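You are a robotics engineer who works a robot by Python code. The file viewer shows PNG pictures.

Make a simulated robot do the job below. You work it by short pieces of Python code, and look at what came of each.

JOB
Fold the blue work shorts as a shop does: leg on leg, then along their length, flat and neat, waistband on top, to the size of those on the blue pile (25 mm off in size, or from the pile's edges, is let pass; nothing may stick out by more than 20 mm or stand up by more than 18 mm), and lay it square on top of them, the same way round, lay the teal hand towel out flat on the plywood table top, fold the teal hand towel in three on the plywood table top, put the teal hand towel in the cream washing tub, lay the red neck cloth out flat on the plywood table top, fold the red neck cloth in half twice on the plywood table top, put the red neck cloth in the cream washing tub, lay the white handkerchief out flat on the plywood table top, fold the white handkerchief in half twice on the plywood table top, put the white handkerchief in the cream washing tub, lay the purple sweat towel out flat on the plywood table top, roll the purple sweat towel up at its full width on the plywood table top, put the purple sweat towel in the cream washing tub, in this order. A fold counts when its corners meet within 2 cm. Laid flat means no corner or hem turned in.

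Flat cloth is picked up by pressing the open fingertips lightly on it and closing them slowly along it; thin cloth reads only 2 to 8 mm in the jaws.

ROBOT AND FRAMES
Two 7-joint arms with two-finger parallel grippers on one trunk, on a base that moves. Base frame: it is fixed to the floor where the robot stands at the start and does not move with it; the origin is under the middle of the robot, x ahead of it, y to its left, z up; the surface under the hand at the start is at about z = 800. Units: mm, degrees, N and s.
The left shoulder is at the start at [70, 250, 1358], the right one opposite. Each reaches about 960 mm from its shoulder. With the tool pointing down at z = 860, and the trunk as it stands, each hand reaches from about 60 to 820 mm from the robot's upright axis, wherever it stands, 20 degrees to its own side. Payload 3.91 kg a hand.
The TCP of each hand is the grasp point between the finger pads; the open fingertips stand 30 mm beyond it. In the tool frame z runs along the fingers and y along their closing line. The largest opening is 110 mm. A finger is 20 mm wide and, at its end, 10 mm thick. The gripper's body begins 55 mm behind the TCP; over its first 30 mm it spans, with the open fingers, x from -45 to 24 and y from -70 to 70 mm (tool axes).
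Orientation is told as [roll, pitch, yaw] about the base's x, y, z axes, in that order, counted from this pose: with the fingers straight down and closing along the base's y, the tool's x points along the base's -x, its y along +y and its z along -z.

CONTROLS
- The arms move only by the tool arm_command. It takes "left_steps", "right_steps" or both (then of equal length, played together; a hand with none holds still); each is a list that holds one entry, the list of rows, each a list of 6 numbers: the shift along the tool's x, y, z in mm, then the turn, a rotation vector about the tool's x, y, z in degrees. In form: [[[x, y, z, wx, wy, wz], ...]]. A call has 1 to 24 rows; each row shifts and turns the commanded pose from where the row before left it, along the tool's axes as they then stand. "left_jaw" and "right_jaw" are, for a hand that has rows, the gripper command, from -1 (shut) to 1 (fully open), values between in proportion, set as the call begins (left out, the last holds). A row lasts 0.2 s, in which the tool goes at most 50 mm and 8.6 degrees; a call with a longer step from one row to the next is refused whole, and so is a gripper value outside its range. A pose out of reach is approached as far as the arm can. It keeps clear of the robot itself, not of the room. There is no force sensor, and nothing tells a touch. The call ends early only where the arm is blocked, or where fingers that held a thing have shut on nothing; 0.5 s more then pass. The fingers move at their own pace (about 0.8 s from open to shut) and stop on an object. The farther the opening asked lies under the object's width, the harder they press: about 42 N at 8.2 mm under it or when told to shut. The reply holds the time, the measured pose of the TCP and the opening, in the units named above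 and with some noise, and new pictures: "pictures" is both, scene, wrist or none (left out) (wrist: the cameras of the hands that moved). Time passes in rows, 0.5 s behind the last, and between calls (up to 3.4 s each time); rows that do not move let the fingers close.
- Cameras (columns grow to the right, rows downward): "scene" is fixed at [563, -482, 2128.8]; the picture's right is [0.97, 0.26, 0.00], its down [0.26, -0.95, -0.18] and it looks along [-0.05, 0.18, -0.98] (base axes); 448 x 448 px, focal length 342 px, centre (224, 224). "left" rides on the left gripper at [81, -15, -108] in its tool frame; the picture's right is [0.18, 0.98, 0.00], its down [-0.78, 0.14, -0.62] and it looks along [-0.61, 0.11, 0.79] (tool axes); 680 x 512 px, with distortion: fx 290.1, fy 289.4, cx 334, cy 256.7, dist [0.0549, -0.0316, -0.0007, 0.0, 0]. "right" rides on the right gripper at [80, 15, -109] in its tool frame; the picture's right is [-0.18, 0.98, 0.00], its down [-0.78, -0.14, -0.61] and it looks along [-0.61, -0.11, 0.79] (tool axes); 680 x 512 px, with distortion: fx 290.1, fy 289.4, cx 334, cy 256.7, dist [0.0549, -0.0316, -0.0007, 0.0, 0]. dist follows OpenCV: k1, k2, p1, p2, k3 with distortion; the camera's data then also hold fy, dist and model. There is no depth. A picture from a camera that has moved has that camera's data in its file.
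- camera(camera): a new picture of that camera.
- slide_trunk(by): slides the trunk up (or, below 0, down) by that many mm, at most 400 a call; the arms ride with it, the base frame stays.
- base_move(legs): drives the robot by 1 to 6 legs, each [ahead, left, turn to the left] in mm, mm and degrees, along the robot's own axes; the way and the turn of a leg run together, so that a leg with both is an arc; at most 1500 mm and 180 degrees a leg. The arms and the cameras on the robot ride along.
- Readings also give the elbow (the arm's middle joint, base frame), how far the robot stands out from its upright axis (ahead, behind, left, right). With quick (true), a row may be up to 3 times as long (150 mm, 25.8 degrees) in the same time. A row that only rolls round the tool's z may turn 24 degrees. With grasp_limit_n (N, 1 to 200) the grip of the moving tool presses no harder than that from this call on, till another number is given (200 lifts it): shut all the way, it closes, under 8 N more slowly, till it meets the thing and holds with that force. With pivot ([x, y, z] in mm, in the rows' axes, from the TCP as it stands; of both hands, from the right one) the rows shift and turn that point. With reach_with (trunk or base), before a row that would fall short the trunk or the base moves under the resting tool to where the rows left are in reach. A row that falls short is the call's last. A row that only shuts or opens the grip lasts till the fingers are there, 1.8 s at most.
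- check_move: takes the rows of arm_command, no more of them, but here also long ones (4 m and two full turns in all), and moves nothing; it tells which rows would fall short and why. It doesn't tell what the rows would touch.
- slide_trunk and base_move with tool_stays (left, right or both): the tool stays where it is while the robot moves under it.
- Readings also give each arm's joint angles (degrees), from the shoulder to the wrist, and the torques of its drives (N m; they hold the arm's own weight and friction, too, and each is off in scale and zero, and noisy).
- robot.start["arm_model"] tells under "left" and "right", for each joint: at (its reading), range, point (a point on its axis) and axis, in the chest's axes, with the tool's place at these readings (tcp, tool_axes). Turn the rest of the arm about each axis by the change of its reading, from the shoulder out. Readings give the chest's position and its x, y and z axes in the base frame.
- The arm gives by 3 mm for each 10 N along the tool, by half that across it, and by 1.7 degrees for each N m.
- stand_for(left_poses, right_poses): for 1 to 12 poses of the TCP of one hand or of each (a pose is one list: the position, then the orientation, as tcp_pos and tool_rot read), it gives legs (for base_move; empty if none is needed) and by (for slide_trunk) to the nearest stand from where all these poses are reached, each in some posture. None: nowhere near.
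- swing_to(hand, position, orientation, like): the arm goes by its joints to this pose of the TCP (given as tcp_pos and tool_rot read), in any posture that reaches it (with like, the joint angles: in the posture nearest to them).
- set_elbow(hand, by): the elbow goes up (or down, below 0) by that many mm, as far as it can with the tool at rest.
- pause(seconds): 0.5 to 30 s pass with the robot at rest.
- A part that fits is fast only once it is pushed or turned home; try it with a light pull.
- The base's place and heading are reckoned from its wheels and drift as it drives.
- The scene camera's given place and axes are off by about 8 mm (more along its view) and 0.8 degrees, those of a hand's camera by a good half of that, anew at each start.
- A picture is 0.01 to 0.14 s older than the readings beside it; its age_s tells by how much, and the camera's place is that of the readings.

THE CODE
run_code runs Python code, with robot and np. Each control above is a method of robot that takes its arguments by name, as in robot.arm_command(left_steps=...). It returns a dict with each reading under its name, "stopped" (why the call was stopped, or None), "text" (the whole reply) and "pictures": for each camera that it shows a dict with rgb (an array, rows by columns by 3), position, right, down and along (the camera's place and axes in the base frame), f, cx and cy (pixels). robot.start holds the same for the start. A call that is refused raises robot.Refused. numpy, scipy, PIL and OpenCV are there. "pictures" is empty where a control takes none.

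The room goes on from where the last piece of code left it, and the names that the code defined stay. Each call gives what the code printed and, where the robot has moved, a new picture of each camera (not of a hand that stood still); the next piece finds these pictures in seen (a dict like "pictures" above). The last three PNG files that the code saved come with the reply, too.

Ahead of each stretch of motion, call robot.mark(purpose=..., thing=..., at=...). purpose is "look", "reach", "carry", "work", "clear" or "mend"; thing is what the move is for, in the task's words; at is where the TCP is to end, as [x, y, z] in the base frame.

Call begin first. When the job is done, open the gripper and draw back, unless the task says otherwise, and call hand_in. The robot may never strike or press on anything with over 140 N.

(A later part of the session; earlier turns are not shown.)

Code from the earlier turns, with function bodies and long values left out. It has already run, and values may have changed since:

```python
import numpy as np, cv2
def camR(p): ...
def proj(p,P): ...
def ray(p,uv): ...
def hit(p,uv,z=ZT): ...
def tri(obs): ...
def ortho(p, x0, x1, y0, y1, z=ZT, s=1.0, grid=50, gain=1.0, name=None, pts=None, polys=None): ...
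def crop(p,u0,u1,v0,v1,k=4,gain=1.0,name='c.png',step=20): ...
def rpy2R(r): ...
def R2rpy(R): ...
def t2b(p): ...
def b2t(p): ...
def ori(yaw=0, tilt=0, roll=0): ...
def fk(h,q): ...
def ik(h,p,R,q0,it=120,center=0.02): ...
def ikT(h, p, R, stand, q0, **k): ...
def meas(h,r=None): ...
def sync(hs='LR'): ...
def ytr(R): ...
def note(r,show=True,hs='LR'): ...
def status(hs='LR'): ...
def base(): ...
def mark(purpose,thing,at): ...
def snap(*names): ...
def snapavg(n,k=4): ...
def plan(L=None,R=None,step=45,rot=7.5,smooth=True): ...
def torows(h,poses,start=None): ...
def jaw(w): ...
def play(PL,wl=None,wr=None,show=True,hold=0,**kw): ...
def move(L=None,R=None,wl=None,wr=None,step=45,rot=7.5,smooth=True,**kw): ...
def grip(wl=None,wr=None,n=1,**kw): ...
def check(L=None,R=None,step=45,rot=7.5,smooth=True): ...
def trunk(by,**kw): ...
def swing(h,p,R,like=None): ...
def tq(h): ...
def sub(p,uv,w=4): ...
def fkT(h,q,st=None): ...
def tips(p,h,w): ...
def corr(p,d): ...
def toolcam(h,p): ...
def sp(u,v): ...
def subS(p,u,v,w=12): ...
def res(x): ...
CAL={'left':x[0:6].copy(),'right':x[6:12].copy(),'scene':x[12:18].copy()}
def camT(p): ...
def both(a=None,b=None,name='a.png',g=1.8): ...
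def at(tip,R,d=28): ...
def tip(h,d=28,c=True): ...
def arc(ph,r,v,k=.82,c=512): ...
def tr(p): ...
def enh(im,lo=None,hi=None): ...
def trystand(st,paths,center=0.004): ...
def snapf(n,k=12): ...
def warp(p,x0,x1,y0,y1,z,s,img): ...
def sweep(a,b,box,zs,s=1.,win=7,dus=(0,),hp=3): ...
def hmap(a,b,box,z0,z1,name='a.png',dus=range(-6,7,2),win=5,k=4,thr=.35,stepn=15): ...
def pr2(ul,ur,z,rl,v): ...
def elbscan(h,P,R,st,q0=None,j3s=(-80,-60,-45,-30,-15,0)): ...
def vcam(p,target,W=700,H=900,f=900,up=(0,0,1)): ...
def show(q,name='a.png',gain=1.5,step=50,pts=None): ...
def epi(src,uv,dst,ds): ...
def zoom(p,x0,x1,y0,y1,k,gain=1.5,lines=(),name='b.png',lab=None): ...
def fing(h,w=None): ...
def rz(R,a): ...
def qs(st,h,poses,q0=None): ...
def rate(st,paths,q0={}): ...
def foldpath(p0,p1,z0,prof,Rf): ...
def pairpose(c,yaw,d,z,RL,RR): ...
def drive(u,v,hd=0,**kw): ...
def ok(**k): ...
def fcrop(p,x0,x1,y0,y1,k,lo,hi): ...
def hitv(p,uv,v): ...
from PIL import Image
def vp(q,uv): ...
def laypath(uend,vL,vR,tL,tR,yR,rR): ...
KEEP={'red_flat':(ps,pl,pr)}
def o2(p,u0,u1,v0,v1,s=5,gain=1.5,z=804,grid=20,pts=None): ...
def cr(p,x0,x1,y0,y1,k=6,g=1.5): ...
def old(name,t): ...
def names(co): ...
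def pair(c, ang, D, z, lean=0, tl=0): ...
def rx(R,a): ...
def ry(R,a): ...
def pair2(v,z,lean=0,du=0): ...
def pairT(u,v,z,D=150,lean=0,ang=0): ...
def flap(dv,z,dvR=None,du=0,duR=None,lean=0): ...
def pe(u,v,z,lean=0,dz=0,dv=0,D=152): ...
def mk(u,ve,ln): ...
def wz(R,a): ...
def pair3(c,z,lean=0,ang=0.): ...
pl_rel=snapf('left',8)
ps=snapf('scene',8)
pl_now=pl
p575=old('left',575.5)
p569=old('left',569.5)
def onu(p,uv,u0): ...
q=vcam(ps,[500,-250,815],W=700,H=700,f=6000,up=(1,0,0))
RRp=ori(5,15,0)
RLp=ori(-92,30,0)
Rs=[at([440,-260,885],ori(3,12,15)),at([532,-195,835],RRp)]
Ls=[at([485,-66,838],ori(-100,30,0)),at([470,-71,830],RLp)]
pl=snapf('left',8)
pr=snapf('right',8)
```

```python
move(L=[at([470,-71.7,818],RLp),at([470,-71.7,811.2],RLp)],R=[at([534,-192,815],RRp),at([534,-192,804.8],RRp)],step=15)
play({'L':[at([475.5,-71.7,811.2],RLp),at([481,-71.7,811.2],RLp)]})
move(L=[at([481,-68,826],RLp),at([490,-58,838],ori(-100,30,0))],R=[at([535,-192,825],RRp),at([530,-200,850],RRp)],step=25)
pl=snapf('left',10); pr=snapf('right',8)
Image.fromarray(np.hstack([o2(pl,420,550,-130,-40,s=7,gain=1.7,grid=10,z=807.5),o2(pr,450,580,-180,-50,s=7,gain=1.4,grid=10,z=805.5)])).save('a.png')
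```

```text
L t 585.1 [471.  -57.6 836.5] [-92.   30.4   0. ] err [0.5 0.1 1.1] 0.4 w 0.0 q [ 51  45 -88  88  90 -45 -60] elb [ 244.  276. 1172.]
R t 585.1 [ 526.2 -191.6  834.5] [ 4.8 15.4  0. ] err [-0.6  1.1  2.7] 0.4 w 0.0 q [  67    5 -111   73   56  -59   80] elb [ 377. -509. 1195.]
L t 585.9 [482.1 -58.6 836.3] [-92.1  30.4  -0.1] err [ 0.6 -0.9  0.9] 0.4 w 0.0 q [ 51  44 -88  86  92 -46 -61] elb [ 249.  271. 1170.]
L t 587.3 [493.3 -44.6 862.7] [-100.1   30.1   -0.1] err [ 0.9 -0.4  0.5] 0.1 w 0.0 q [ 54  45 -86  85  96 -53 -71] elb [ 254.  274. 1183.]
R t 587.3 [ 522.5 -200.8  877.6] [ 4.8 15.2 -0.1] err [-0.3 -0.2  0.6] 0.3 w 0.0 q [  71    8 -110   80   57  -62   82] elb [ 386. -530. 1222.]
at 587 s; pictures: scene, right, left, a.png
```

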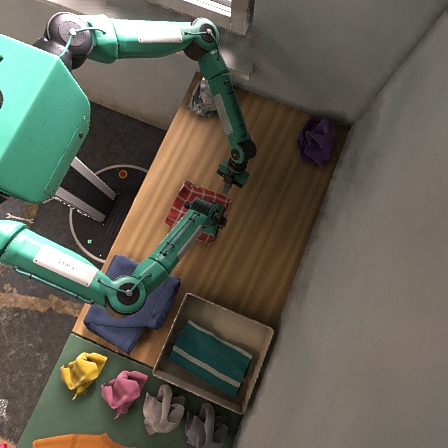

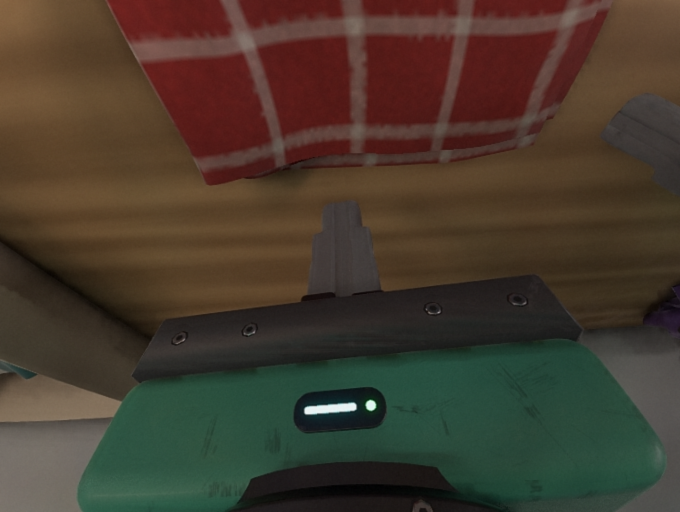

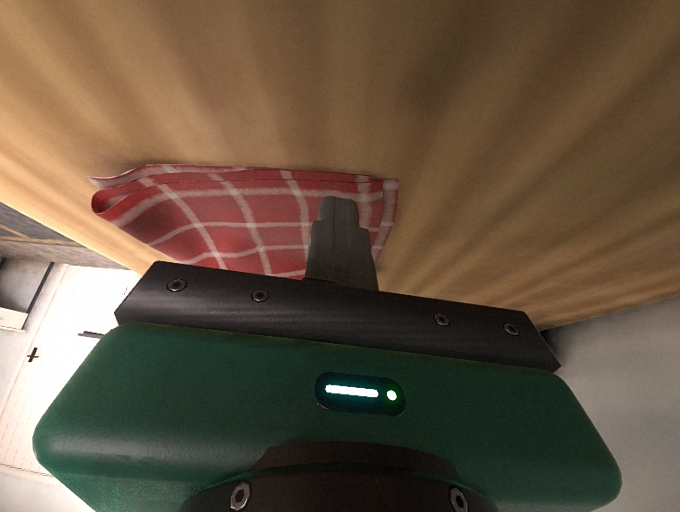

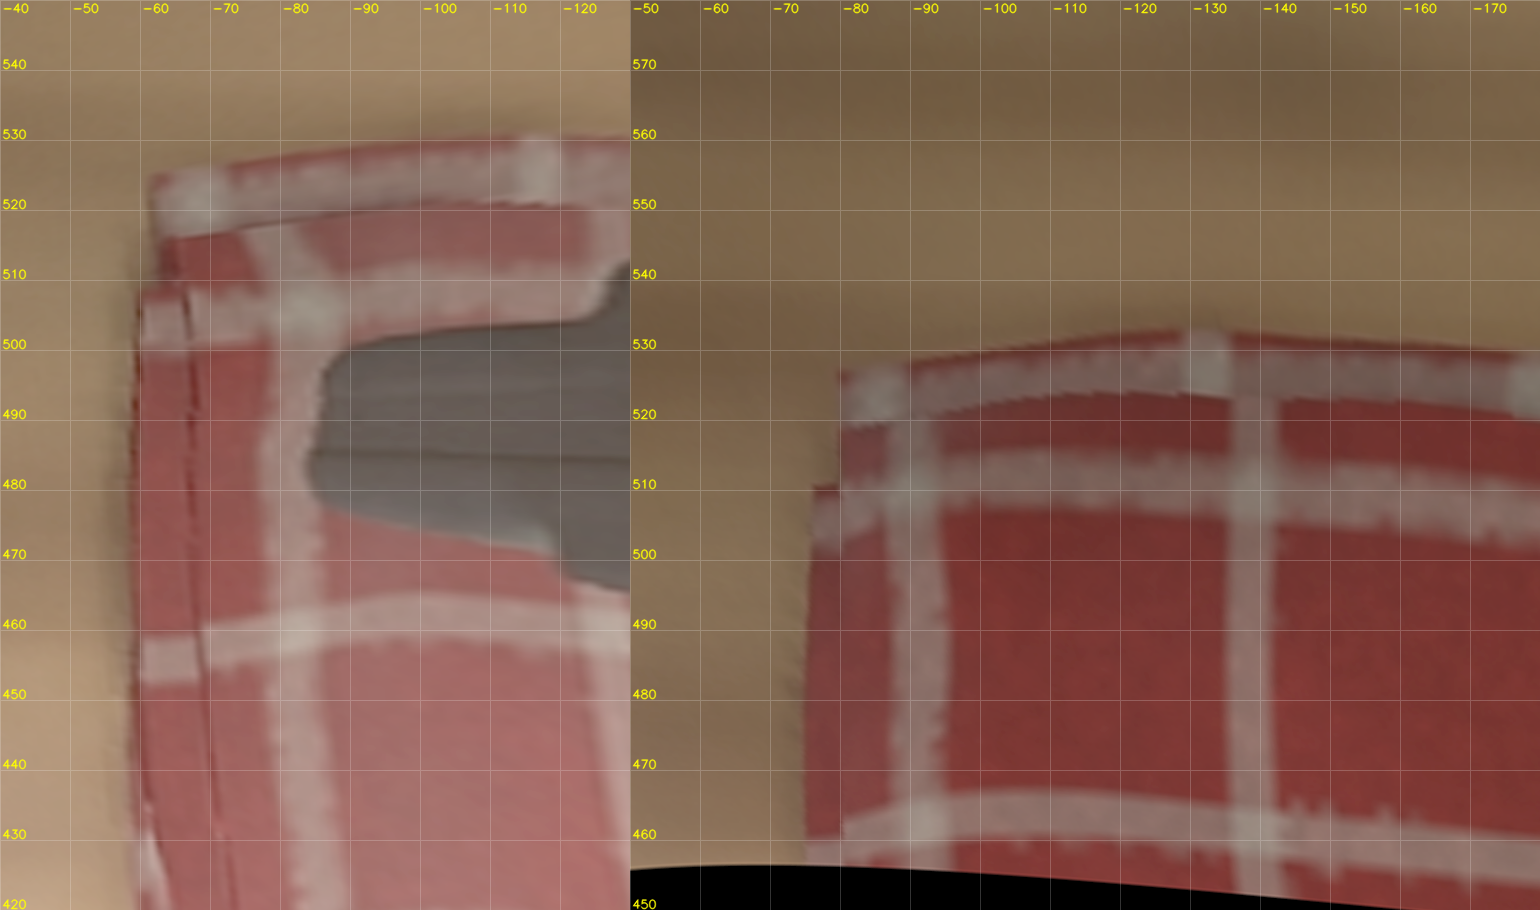

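```python
move(L=[at([476,-73,820],RLp),at([476,-73,809.2],RLp)],R=[at([534,-192,818],RRp),at([534,-192,805.3],RRp)],step=20)
play({'L':[at([481.5,-73,809.2],RLp),at([487,-73,809.2],RLp)]})
pl=snapf('left',10); pr=snapf('right',8)
Image.fromarray(np.hstack([o2(pl,420,550,-130,-40,s=7,gain=1.7,grid=10,z=805),o2(pr,450,580,-180,-50,s=7,gain=1.4,grid=10,z=805.5)])).save('a.png')
```

```text
L t 588.4 [477.4 -59.5 835.1] [-92.1  30.2  -0.2] err [ 1.  -0.5  1.7] 0.3 w 0.0 q [ 52  44 -88  87  91 -45 -61] elb [ 249.  271. 1171.]
R t 588.4 [ 526.4 -193.6  834.4] [ 4.7 15.3 -0.2] err [-0.4 -0.9  2.1] 0.4 w 0.0 q [  67    5 -110   73   55  -59   80] elb [ 376. -510. 1193.]
L t 589.3 [487.9 -59.  834.8] [-92.2  30.3  -0.3] err [ 0.4 -0.   1.4] 0.4 w 0.0 q [ 52  43 -88  85  92 -46 -62] elb [ 252.  266. 1170.]
at 589 s; pictures: scene, right, left, a.png
```

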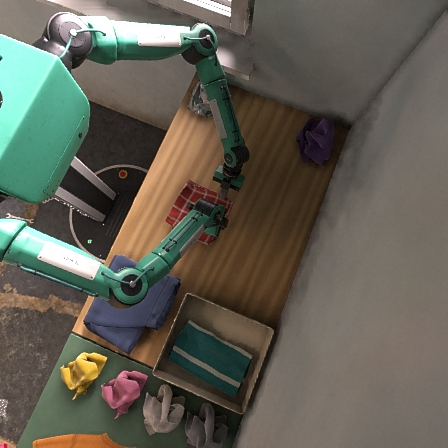

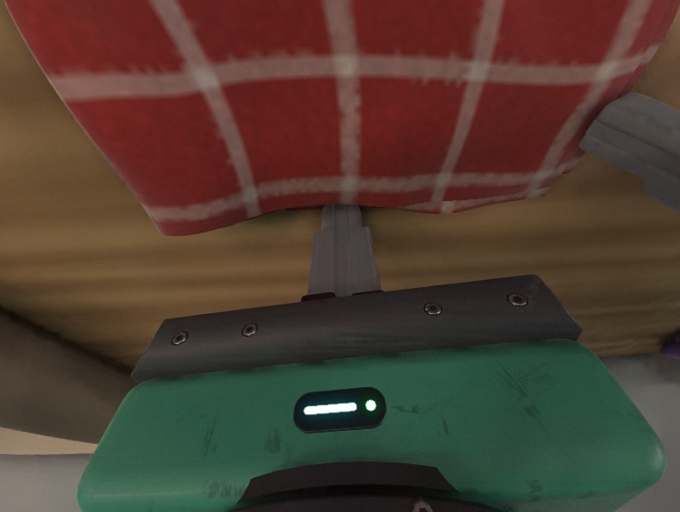

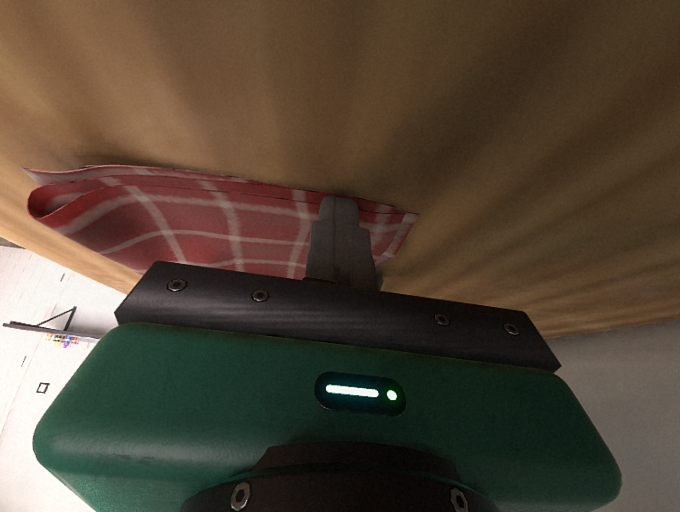

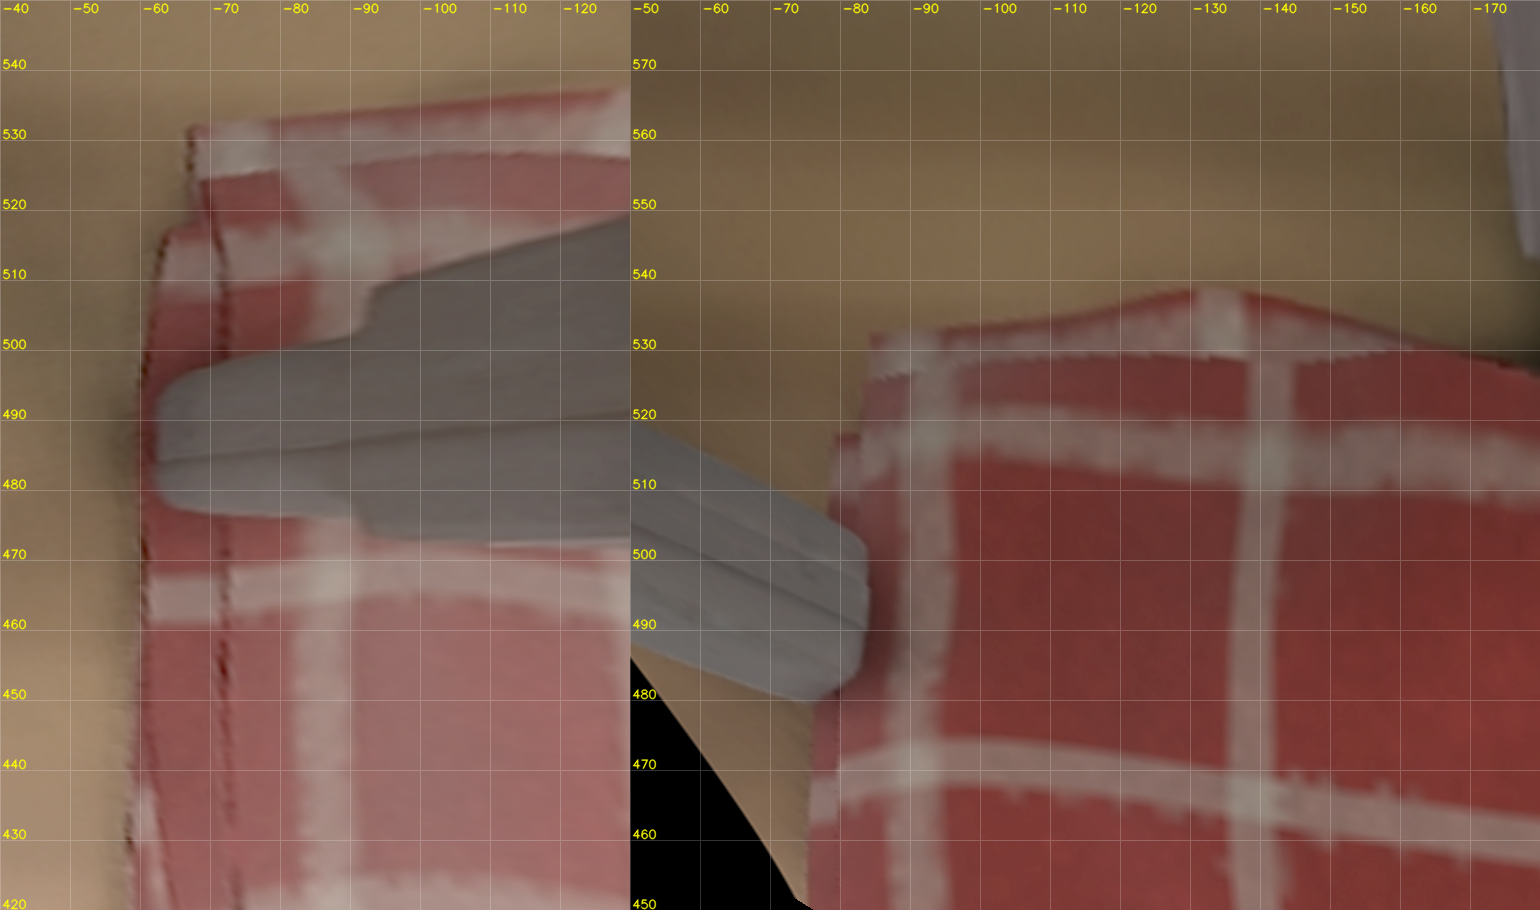

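```python
import inspect
status()
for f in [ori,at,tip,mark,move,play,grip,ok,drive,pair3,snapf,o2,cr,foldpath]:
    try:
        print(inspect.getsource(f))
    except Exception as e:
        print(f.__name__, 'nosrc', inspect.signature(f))
print(list(KEEP.keys())[-20:])
```

```text
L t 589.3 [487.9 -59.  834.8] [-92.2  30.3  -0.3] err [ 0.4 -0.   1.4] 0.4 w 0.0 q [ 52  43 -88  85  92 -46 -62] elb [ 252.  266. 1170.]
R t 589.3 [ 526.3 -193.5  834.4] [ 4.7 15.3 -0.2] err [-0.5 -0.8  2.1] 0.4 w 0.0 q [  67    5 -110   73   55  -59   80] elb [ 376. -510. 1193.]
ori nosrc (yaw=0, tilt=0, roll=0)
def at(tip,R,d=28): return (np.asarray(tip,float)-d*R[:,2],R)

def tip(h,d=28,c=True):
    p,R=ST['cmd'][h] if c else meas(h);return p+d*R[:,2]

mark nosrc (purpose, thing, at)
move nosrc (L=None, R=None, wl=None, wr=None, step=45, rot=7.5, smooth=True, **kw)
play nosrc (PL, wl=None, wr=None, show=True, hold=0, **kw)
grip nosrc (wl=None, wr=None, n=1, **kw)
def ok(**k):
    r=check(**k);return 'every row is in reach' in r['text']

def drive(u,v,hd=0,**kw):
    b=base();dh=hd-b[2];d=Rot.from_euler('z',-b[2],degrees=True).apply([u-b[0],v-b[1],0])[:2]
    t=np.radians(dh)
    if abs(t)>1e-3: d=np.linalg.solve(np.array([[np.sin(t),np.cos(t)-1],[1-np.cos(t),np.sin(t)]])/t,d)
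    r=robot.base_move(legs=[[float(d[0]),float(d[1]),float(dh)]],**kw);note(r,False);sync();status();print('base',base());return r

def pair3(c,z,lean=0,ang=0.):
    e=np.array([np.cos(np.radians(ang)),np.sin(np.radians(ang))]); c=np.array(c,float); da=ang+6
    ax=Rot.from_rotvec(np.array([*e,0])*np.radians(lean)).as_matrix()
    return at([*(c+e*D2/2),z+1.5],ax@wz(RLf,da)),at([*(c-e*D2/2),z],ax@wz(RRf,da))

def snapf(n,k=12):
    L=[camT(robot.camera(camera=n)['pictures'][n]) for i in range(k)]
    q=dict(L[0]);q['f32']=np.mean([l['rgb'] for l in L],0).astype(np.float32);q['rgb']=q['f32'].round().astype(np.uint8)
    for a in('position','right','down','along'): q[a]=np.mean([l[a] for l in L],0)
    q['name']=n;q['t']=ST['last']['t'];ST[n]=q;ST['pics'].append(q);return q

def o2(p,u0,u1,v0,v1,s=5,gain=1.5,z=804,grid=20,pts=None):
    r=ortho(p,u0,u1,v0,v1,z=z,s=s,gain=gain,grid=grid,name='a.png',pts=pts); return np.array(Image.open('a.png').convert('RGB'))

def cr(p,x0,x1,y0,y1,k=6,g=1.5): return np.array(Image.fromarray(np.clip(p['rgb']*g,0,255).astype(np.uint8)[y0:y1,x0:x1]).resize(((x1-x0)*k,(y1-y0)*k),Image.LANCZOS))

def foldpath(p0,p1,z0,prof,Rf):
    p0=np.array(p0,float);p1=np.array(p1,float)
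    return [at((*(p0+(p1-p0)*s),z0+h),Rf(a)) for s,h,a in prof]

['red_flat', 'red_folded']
at 589 s; pictures: none, as the robot has not moved
```

```python
pl,pr=pair3((423,-245),900,0,-4)
print(pl[0],pr[0])
Lp=[at((487,-73,835),ori(-92,30,0)),at((500,-110,905),ori(-125,15,0)),pl]
Rp=[at((534,-192,835),ori(5,15,0)),at((440,-250,895),ori(2,8,0)),pr]
print(ok(L=Lp,R=Rp))
```

```text
[ 506.1 -250.8  929.5] [ 336.1 -238.8  927.7]
14 rows: every row is in reach
True
at 589 s; pictures: scene
```

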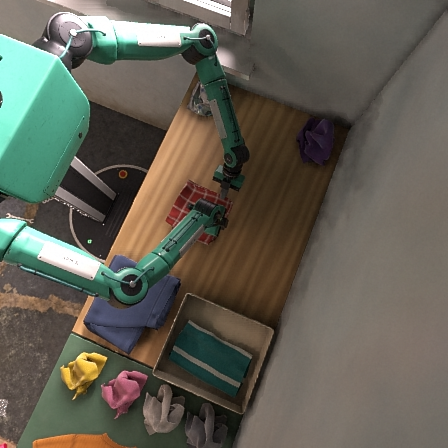

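```python
pl,pr=pair3((423,-235),885,0,0)
Lp=[at((487,-73,835),ori(-92,30,0)),at((500,-110,900),ori(-125,15,0)),pl]
Rp=[at((534,-192,835),ori(5,15,0)),at((440,-240,890),ori(2,8,0)),pr]
mark('reach','red neck cloth',pl[0])
move(L=Lp[:1],R=Rp[:1])
move(L=Lp[1:],R=Rp[1:],wl=60,wr=60)
pL=snapf('left');pR=snapf('right');pS=snapf('scene')
a=o2(pL,290,570,-300,-30,s=3,gain=1.5,z=806);b=o2(pR,290,570,-300,-30,s=3,gain=1.5,z=806)
Image.fromarray(np.hstack([a,b])).save('a.png')
```

```text
L t 590.0 [488.8 -58.9 859.8] [-92.2  30.2  -0.3] err [1.3 0.1 0.6] 0.4 w 0.0 q [ 54  45 -88  88  92 -47 -60] elb [ 252.  274. 1182.]
R t 590.0 [ 526.4 -192.9  862.5] [ 4.7 15.2 -0.2] err [-0.4 -0.3  0.5] 0.4 w 0.0 q [  70    6 -110   77   57  -61   81] elb [ 383. -517. 1213.]
L t 593.8 [ 506.5 -235.1  915.2] [178.    0.1  -0.1] err [ 0.2 -0.1  0.7] 0.1 w 60.2 q [  72   15 -102   84   73  -72 -109] elb [ 382.   93. 1230.]
R t 593.8 [ 335.3 -234.9  912.8] [-2.   8.2  0. ] err [-0.5 -0.1  0.1] 0.2 w 60.2 q [  69   15 -111  112   52  -77  108] elb [ 373. -581. 1212.]
at 594 s; pictures: scene, right, left, a.png
```

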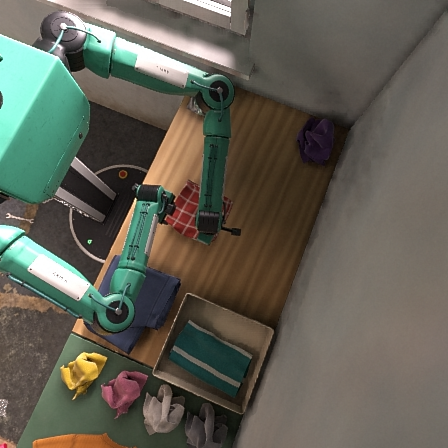

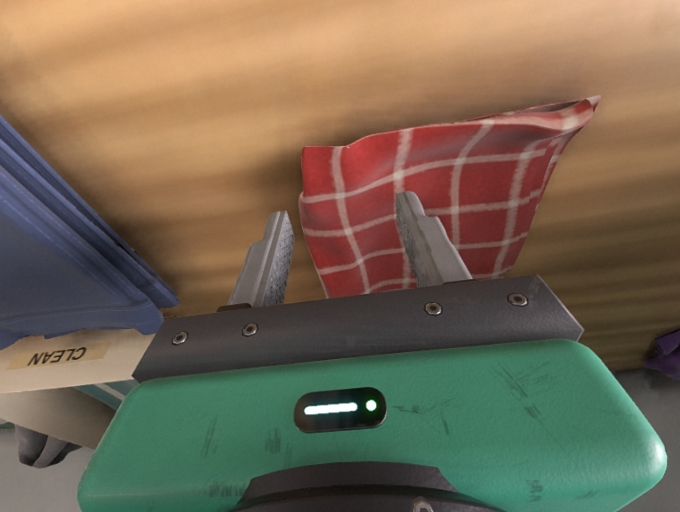

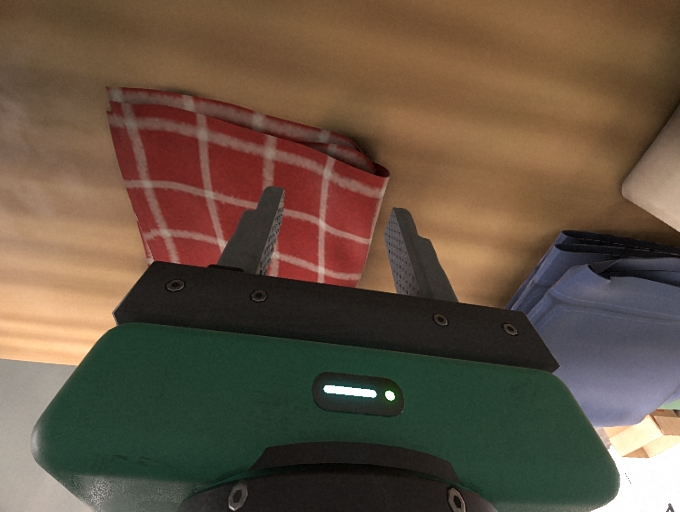

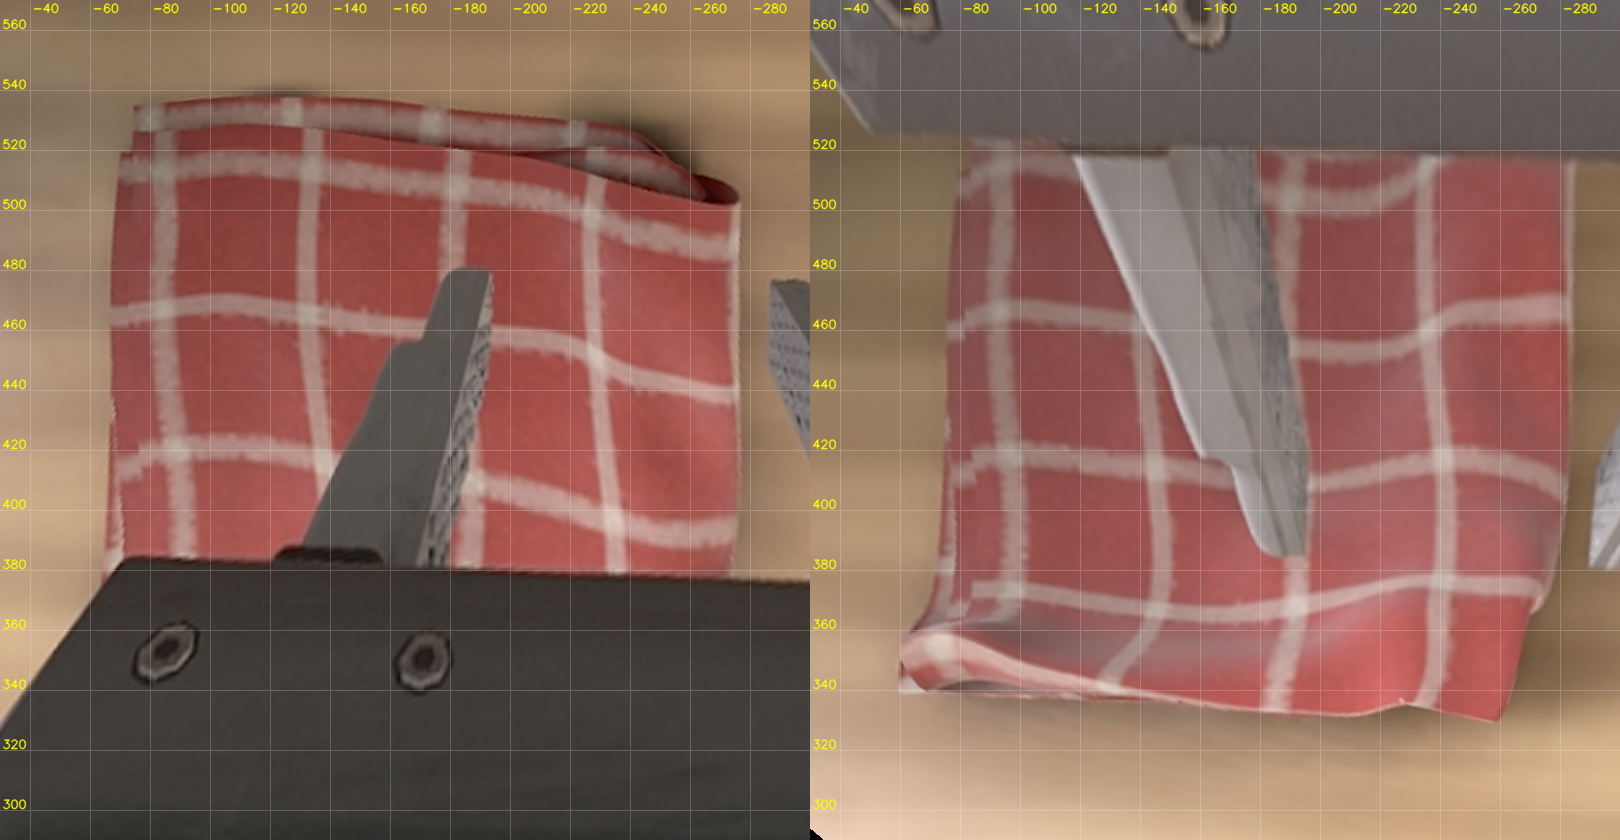

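```python
Image.fromarray(cr(pL,90,410,70,230,5,1.9)).save('a.png')
Image.fromarray(cr(pR,290,610,80,240,5,1.5)).save('b.png')
KEEP['red2_L']=pL;KEEP['red2_R']=pR
print(pL['position'],pR['position'])
```

```text
[ 588.3 -222.  1029.6] [ 237.8 -221.4 1013.3]
at 594 s; pictures: a.png, b.png
```

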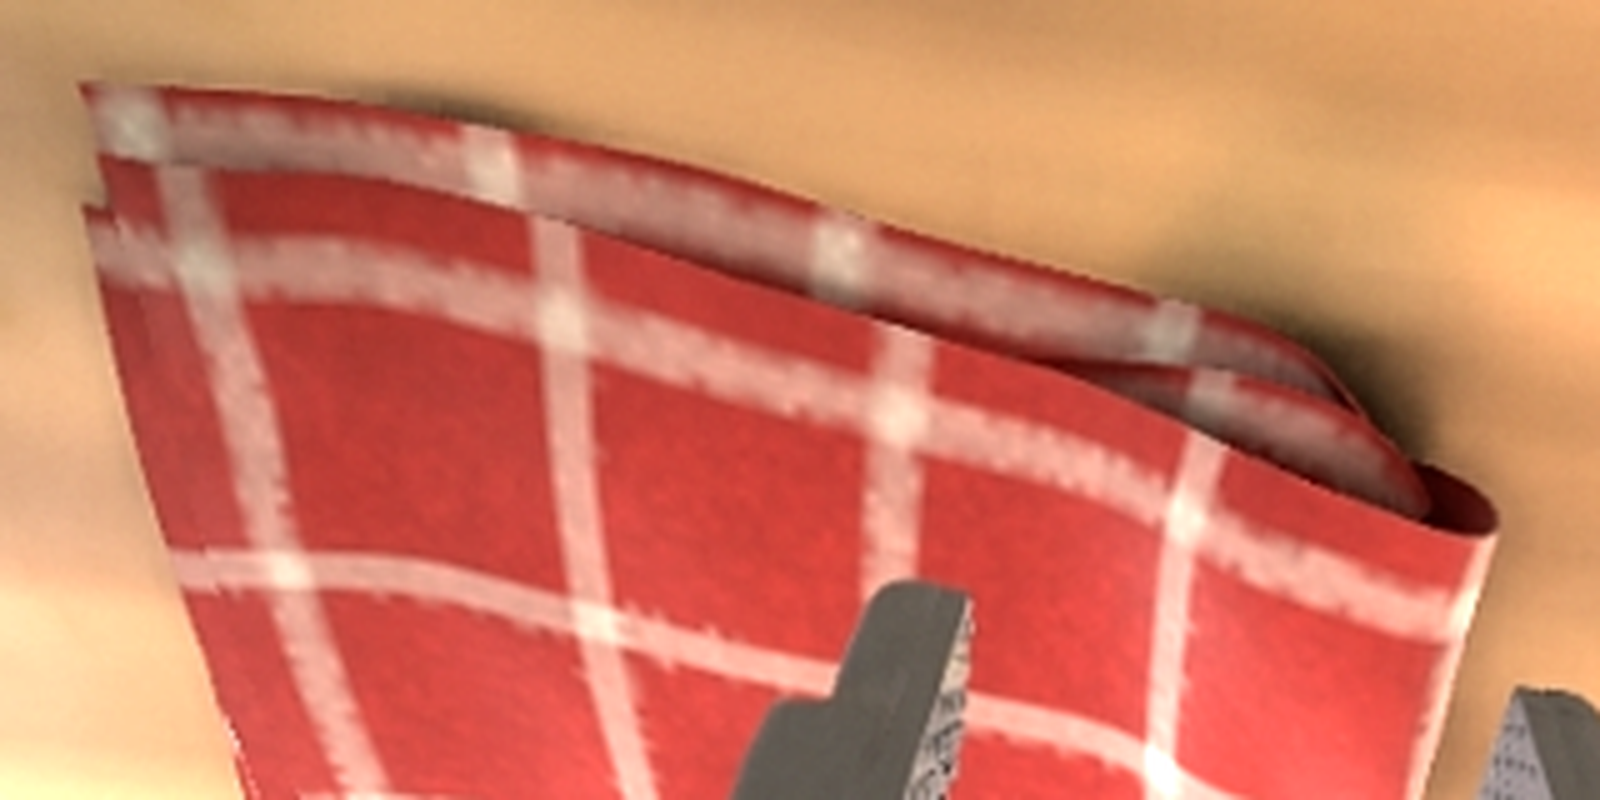

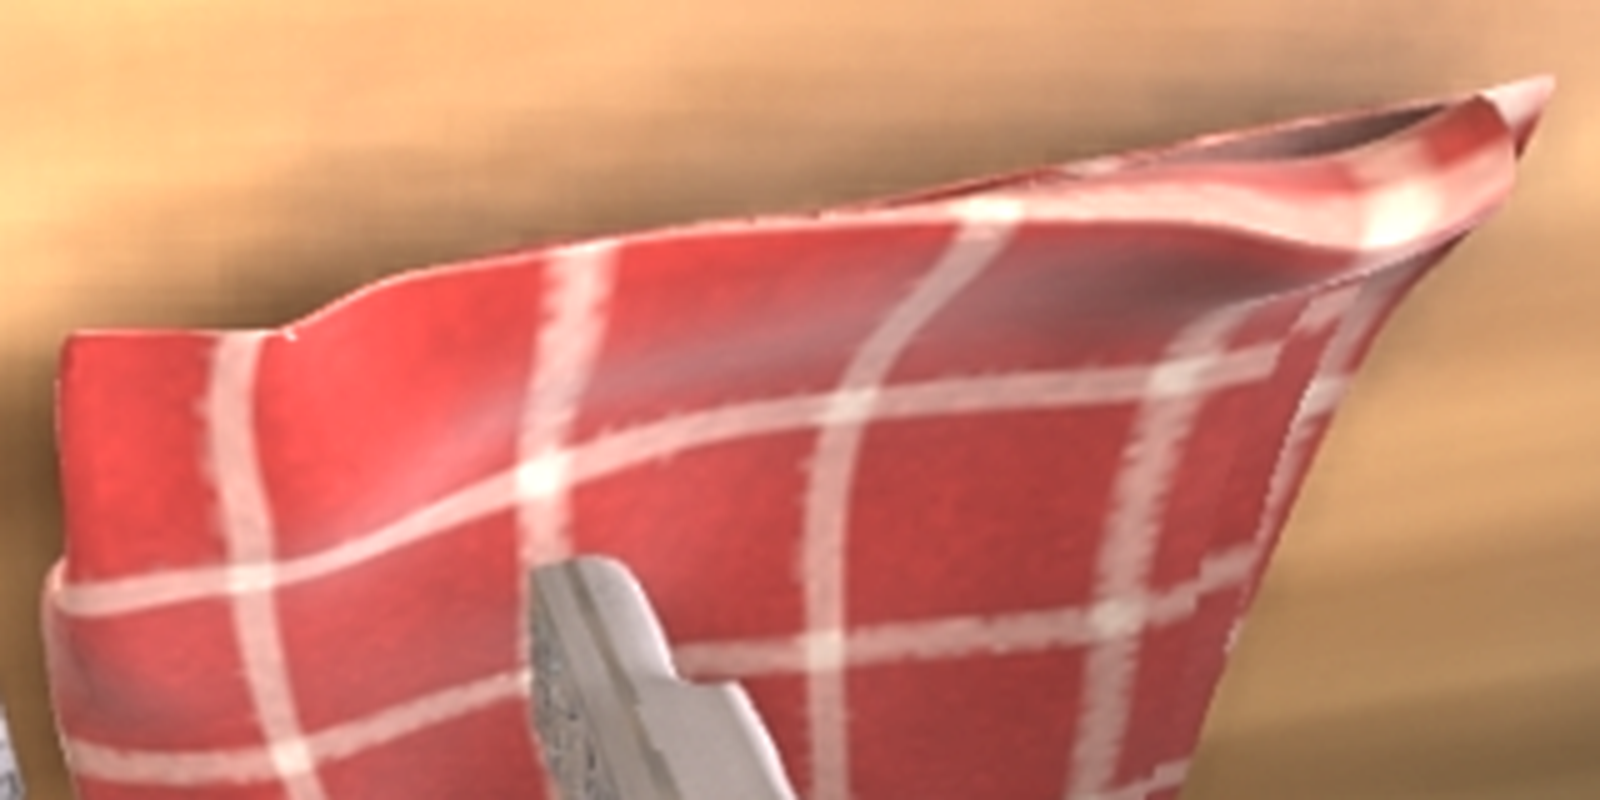

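```python
print(CAL if len(str(CAL))<800 else 'cal long')
rows=[]
for z in (812,822,832):
    a=o2(pL,330,550,-300,-190,s=3.5,gain=1.7,z=z);b=o2(pR,330,550,-300,-190,s=3.5,gain=1.4,z=z)
    rows.append(np.hstack([a,b]))
Image.fromarray(np.hstack(rows[:2])).save('a.png')
```

```text
{'left': array([-1. ,  3.7, -4.4, -0. ,  0.4,  0.1]), 'right': array([-5.4,  1.9, -4.4, -0.2, -0. ,  0.2]), 'scene': array([ -1. ,   2.1, -26.1,   0. ,  -0.3,  -0. ])}
at 594 s; pictures: a.png
```

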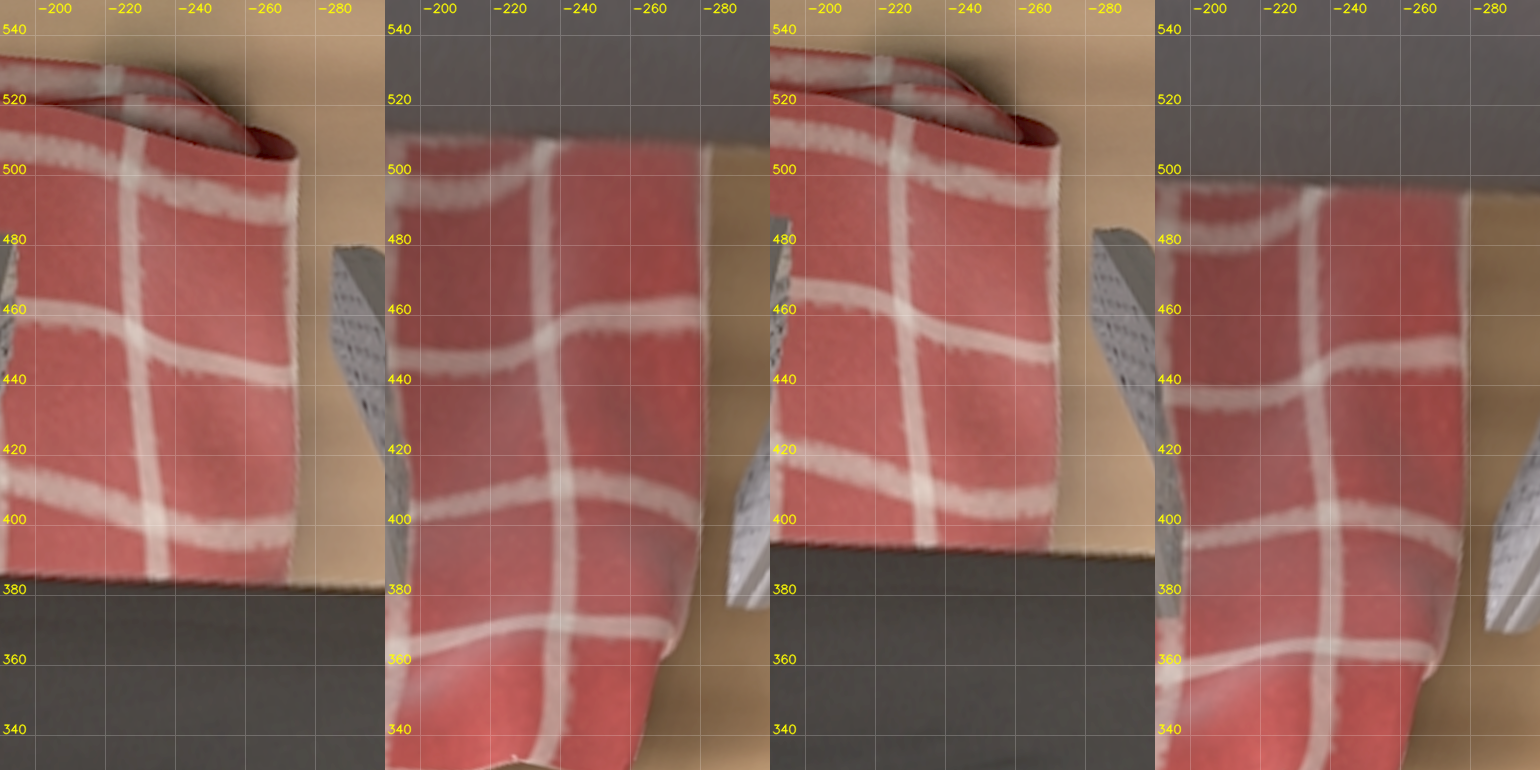

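```python
def pq(v,z,lean=0,uL=493,uR=356,dv=-3,dz=-1.5,tR=0,tL=0):
    # L far / R near, closing along v; lean>0: fingers point to +v
    return at((uL,v,z),rx(ori(-180,tL,0),lean)),at((uR,v+dv,z+dz),rx(ori(0,tR,0),lean))
seq=[(-255,845,3),(-255,806,3),(-235,806,4),(-235,900,0),(-260,1010,0),(-330,1025,0),(-365,1015,-5),(-340,960,-20),(-290,890,-30),(-230,840,-35),(-170,820,-35)]
for tR in (0,4,8):
    P_=[pq(*s,tR=tR) for s in seq]
    print(tR,ok(L=[p[0] for p in P_],R=[p[1] for p in P_]))
```

```text
17 rows: every row is in reach
0 True
17 rows: every row is in reach
4 True
17 rows: every row is in reach
8 True
at 594 s; pictures: scene
```

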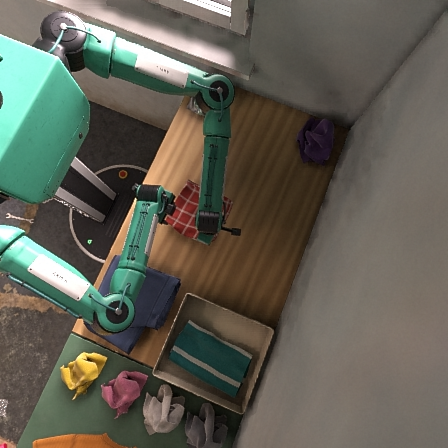

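```python
pl,pr=pq(-255,843,2.5)
mark('reach','red neck cloth',pl[0])
move(L=[pl],R=[pr],wl=48,wr=48)
pL2=snapf('left');pR2=snapf('right')
Image.fromarray(np.vstack([cr(pL2,200,480,100,290,5,1.8)[:800],cr(pR2,200,480,100,290,5,1.4)[:800]])).save('b.png')
a=o2(pL2,420,550,-310,-190,s=5,gain=1.7,z=815);b=o2(pR2,300,430,-310,-190,s=5,gain=1.4,z=815)
Image.fromarray(np.hstack([a,b])).save('a.png')
```

```text
L t 594.7 [ 492.6 -256.9  871. ] [-179.9   -0.1   -2.6] err [-0.4 -0.7  0. ] 0.2 w 48.0 q [  68   10 -104   78   70  -71 -105] elb [ 378.   60. 1204.]
R t 594.7 [ 355.4 -259.9  869.4] [0.1 0.3 2.5] err [-0.6 -0.7 -0.1] 0.3 w 48.0 q [  67   20 -112  105   59  -67   95] elb [ 361. -610. 1203.]
at 595 s; pictures: scene, right, left, b.png, a.png
```

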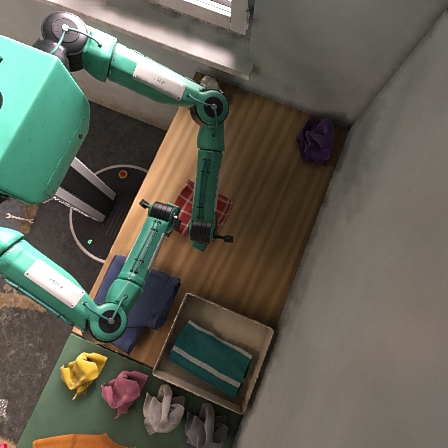

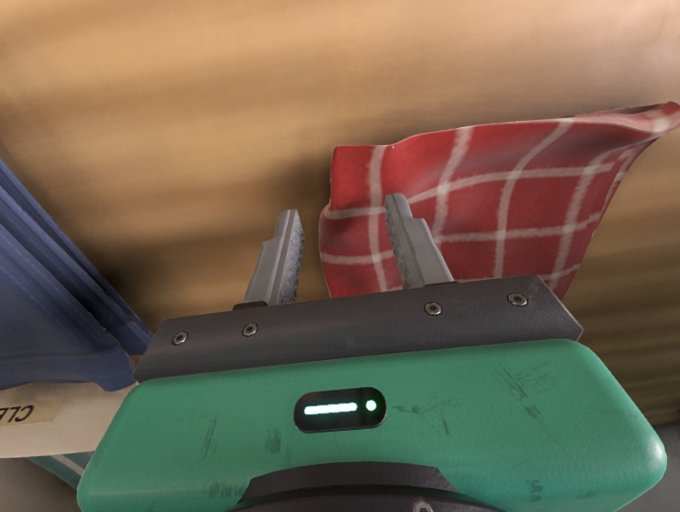

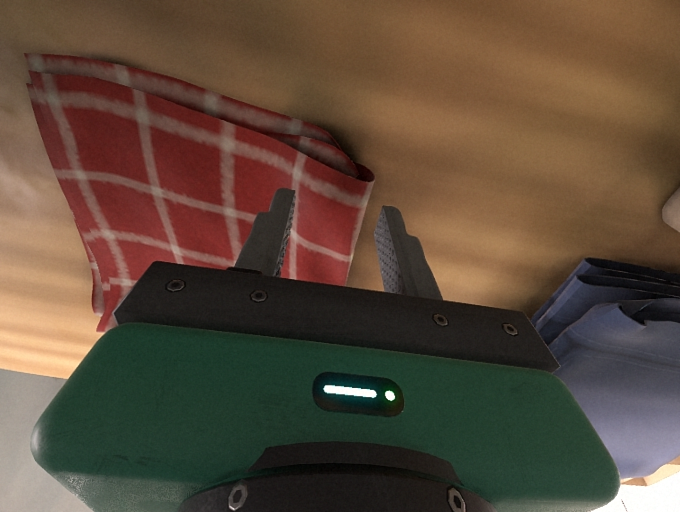

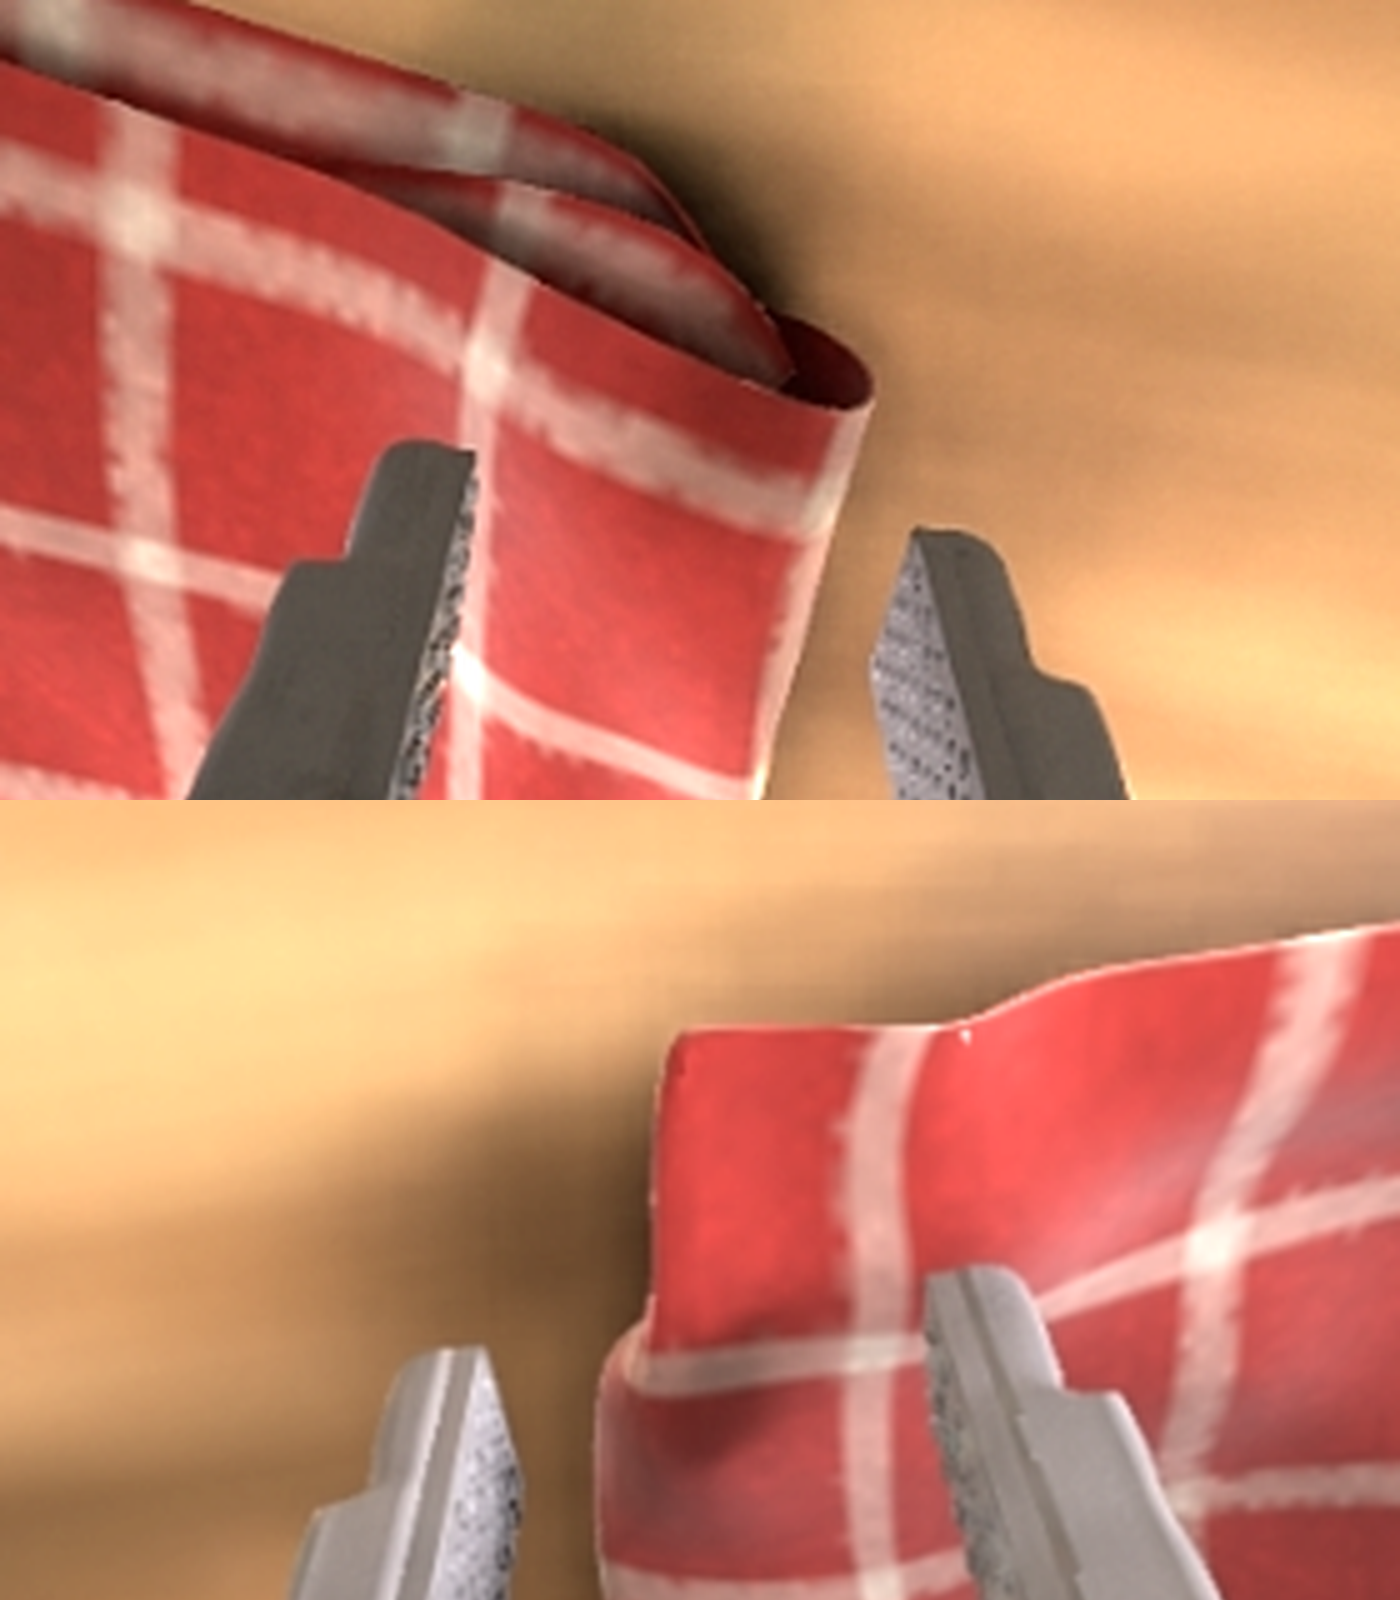

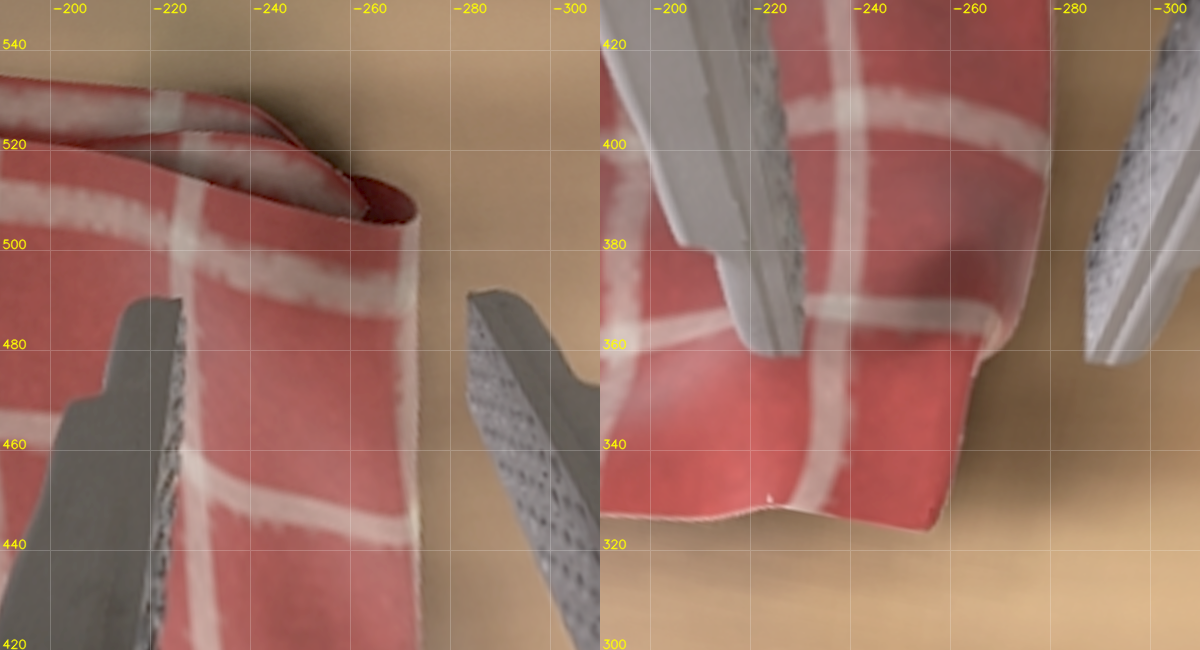

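```python
for n,o in dict(ncorner=[(pR,(303,147)),(pR2,(337,147))],kink=[(pR,(303,192)),(pR2,(330.4,200))],c4r4=[(pR,(340,196)),(pR2,(376,210.4))],
  c4edge=[(pR,(338,147)),(pR2,(380,146))],
  apex=[(pL,(389.4,174)),(pL2,(374.6,178))],inner=[(pL,(375.6,172)),(pL2,(359,174.4))],c4r1=[(pL,(327,173)),(pL2,(297,173.5))],
  third4=[(pL,(324,135.5)),(pL2,(295,127))],sec4=[(pL,(332,148)),(pL2,(304.5,141.5))]).items(): print(n,tri(o))
print(tip('L'),tip('R'))
```

```text
ncorner (array([ 320.2, -255.1,  827.9]), [0.2, 0.2])
kink (array([ 344.2, -262.5,  840.2]), [1.1, 1.1])
c4r4 (array([ 358.9, -238.4,  832.7]), [0.2, 0.2])
c4edge (array([ 323.8, -232.9,  829.5]), [0.3, 0.3])
apex (array([ 510.6, -272.7,  822.3]), [0.1, 0.1])
inner (array([ 506.4, -264.5,  810.6]), [0.2, 0.2])
c4r1 (array([ 503. , -227.2,  818.4]), [0.2, 0.2])
third4 (array([ 524.8, -221.7,  803.6]), [0.3, 0.3])
sec4 (array([ 519. , -228.7,  809.2]), [0.1, 0.1])
[ 493. -255.  843.] [ 356.  -258.   841.5]
at 595 s; pictures: none, as the robot has not moved
```

```python
def pq(v,z,lean=0,uL=494,uR=367,dv=-2,dz=-2,tR=0,tL=0):
    return at((uL,v,z),rx(ori(-180,tL,0),lean)),at((uR,v+dv,z+dz),rx(ori(0,tR,0),lean))
def mv2(seq,**kw):
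    P_=[pq(*s) for s in seq]; return move(L=[p[0] for p in P_],R=[p[1] for p in P_],**kw)
def pl2(seq,wl=None,wr=None,**kw):
    P_=[pq(*s) for s in seq]; return play({'L':[p[0] for p in P_],'R':[p[1] for p in P_]},wl,wr,**kw)
mark('reach','red neck cloth',pq(-255,804.3,2.5)[0][0])
pl2([(-255,832,2.5),(-255,820,2.5),(-255,811,2.5),(-255,806.5,2.5),(-255,804.3,2.5)])
pL3=snapf('left',6);pR3=snapf('right',6)
Image.fromarray(np.vstack([cr(pL3,200,480,110,270,5,2.0),cr(pR3,200,480,110,270,5,1.4)])).save('b.png')
```

```text
L t 596.0 [ 493.5 -257.1  834.2] [-179.9   -0.2   -2.7] err [-0.5 -0.9  1.9] 0.3 w 48.0 q [  65    9 -105   73   69  -68 -107] elb [ 370.   48. 1184.]
R t 596.0 [ 366.  -259.   832.4] [0.  0.4 2.6] err [-1.  -0.8  2.1] 0.4 w 48.0 q [  65   18 -113   98   58  -63   92] elb [ 357. -601. 1186.]
at 596 s; pictures: scene, right, left, b.png
```

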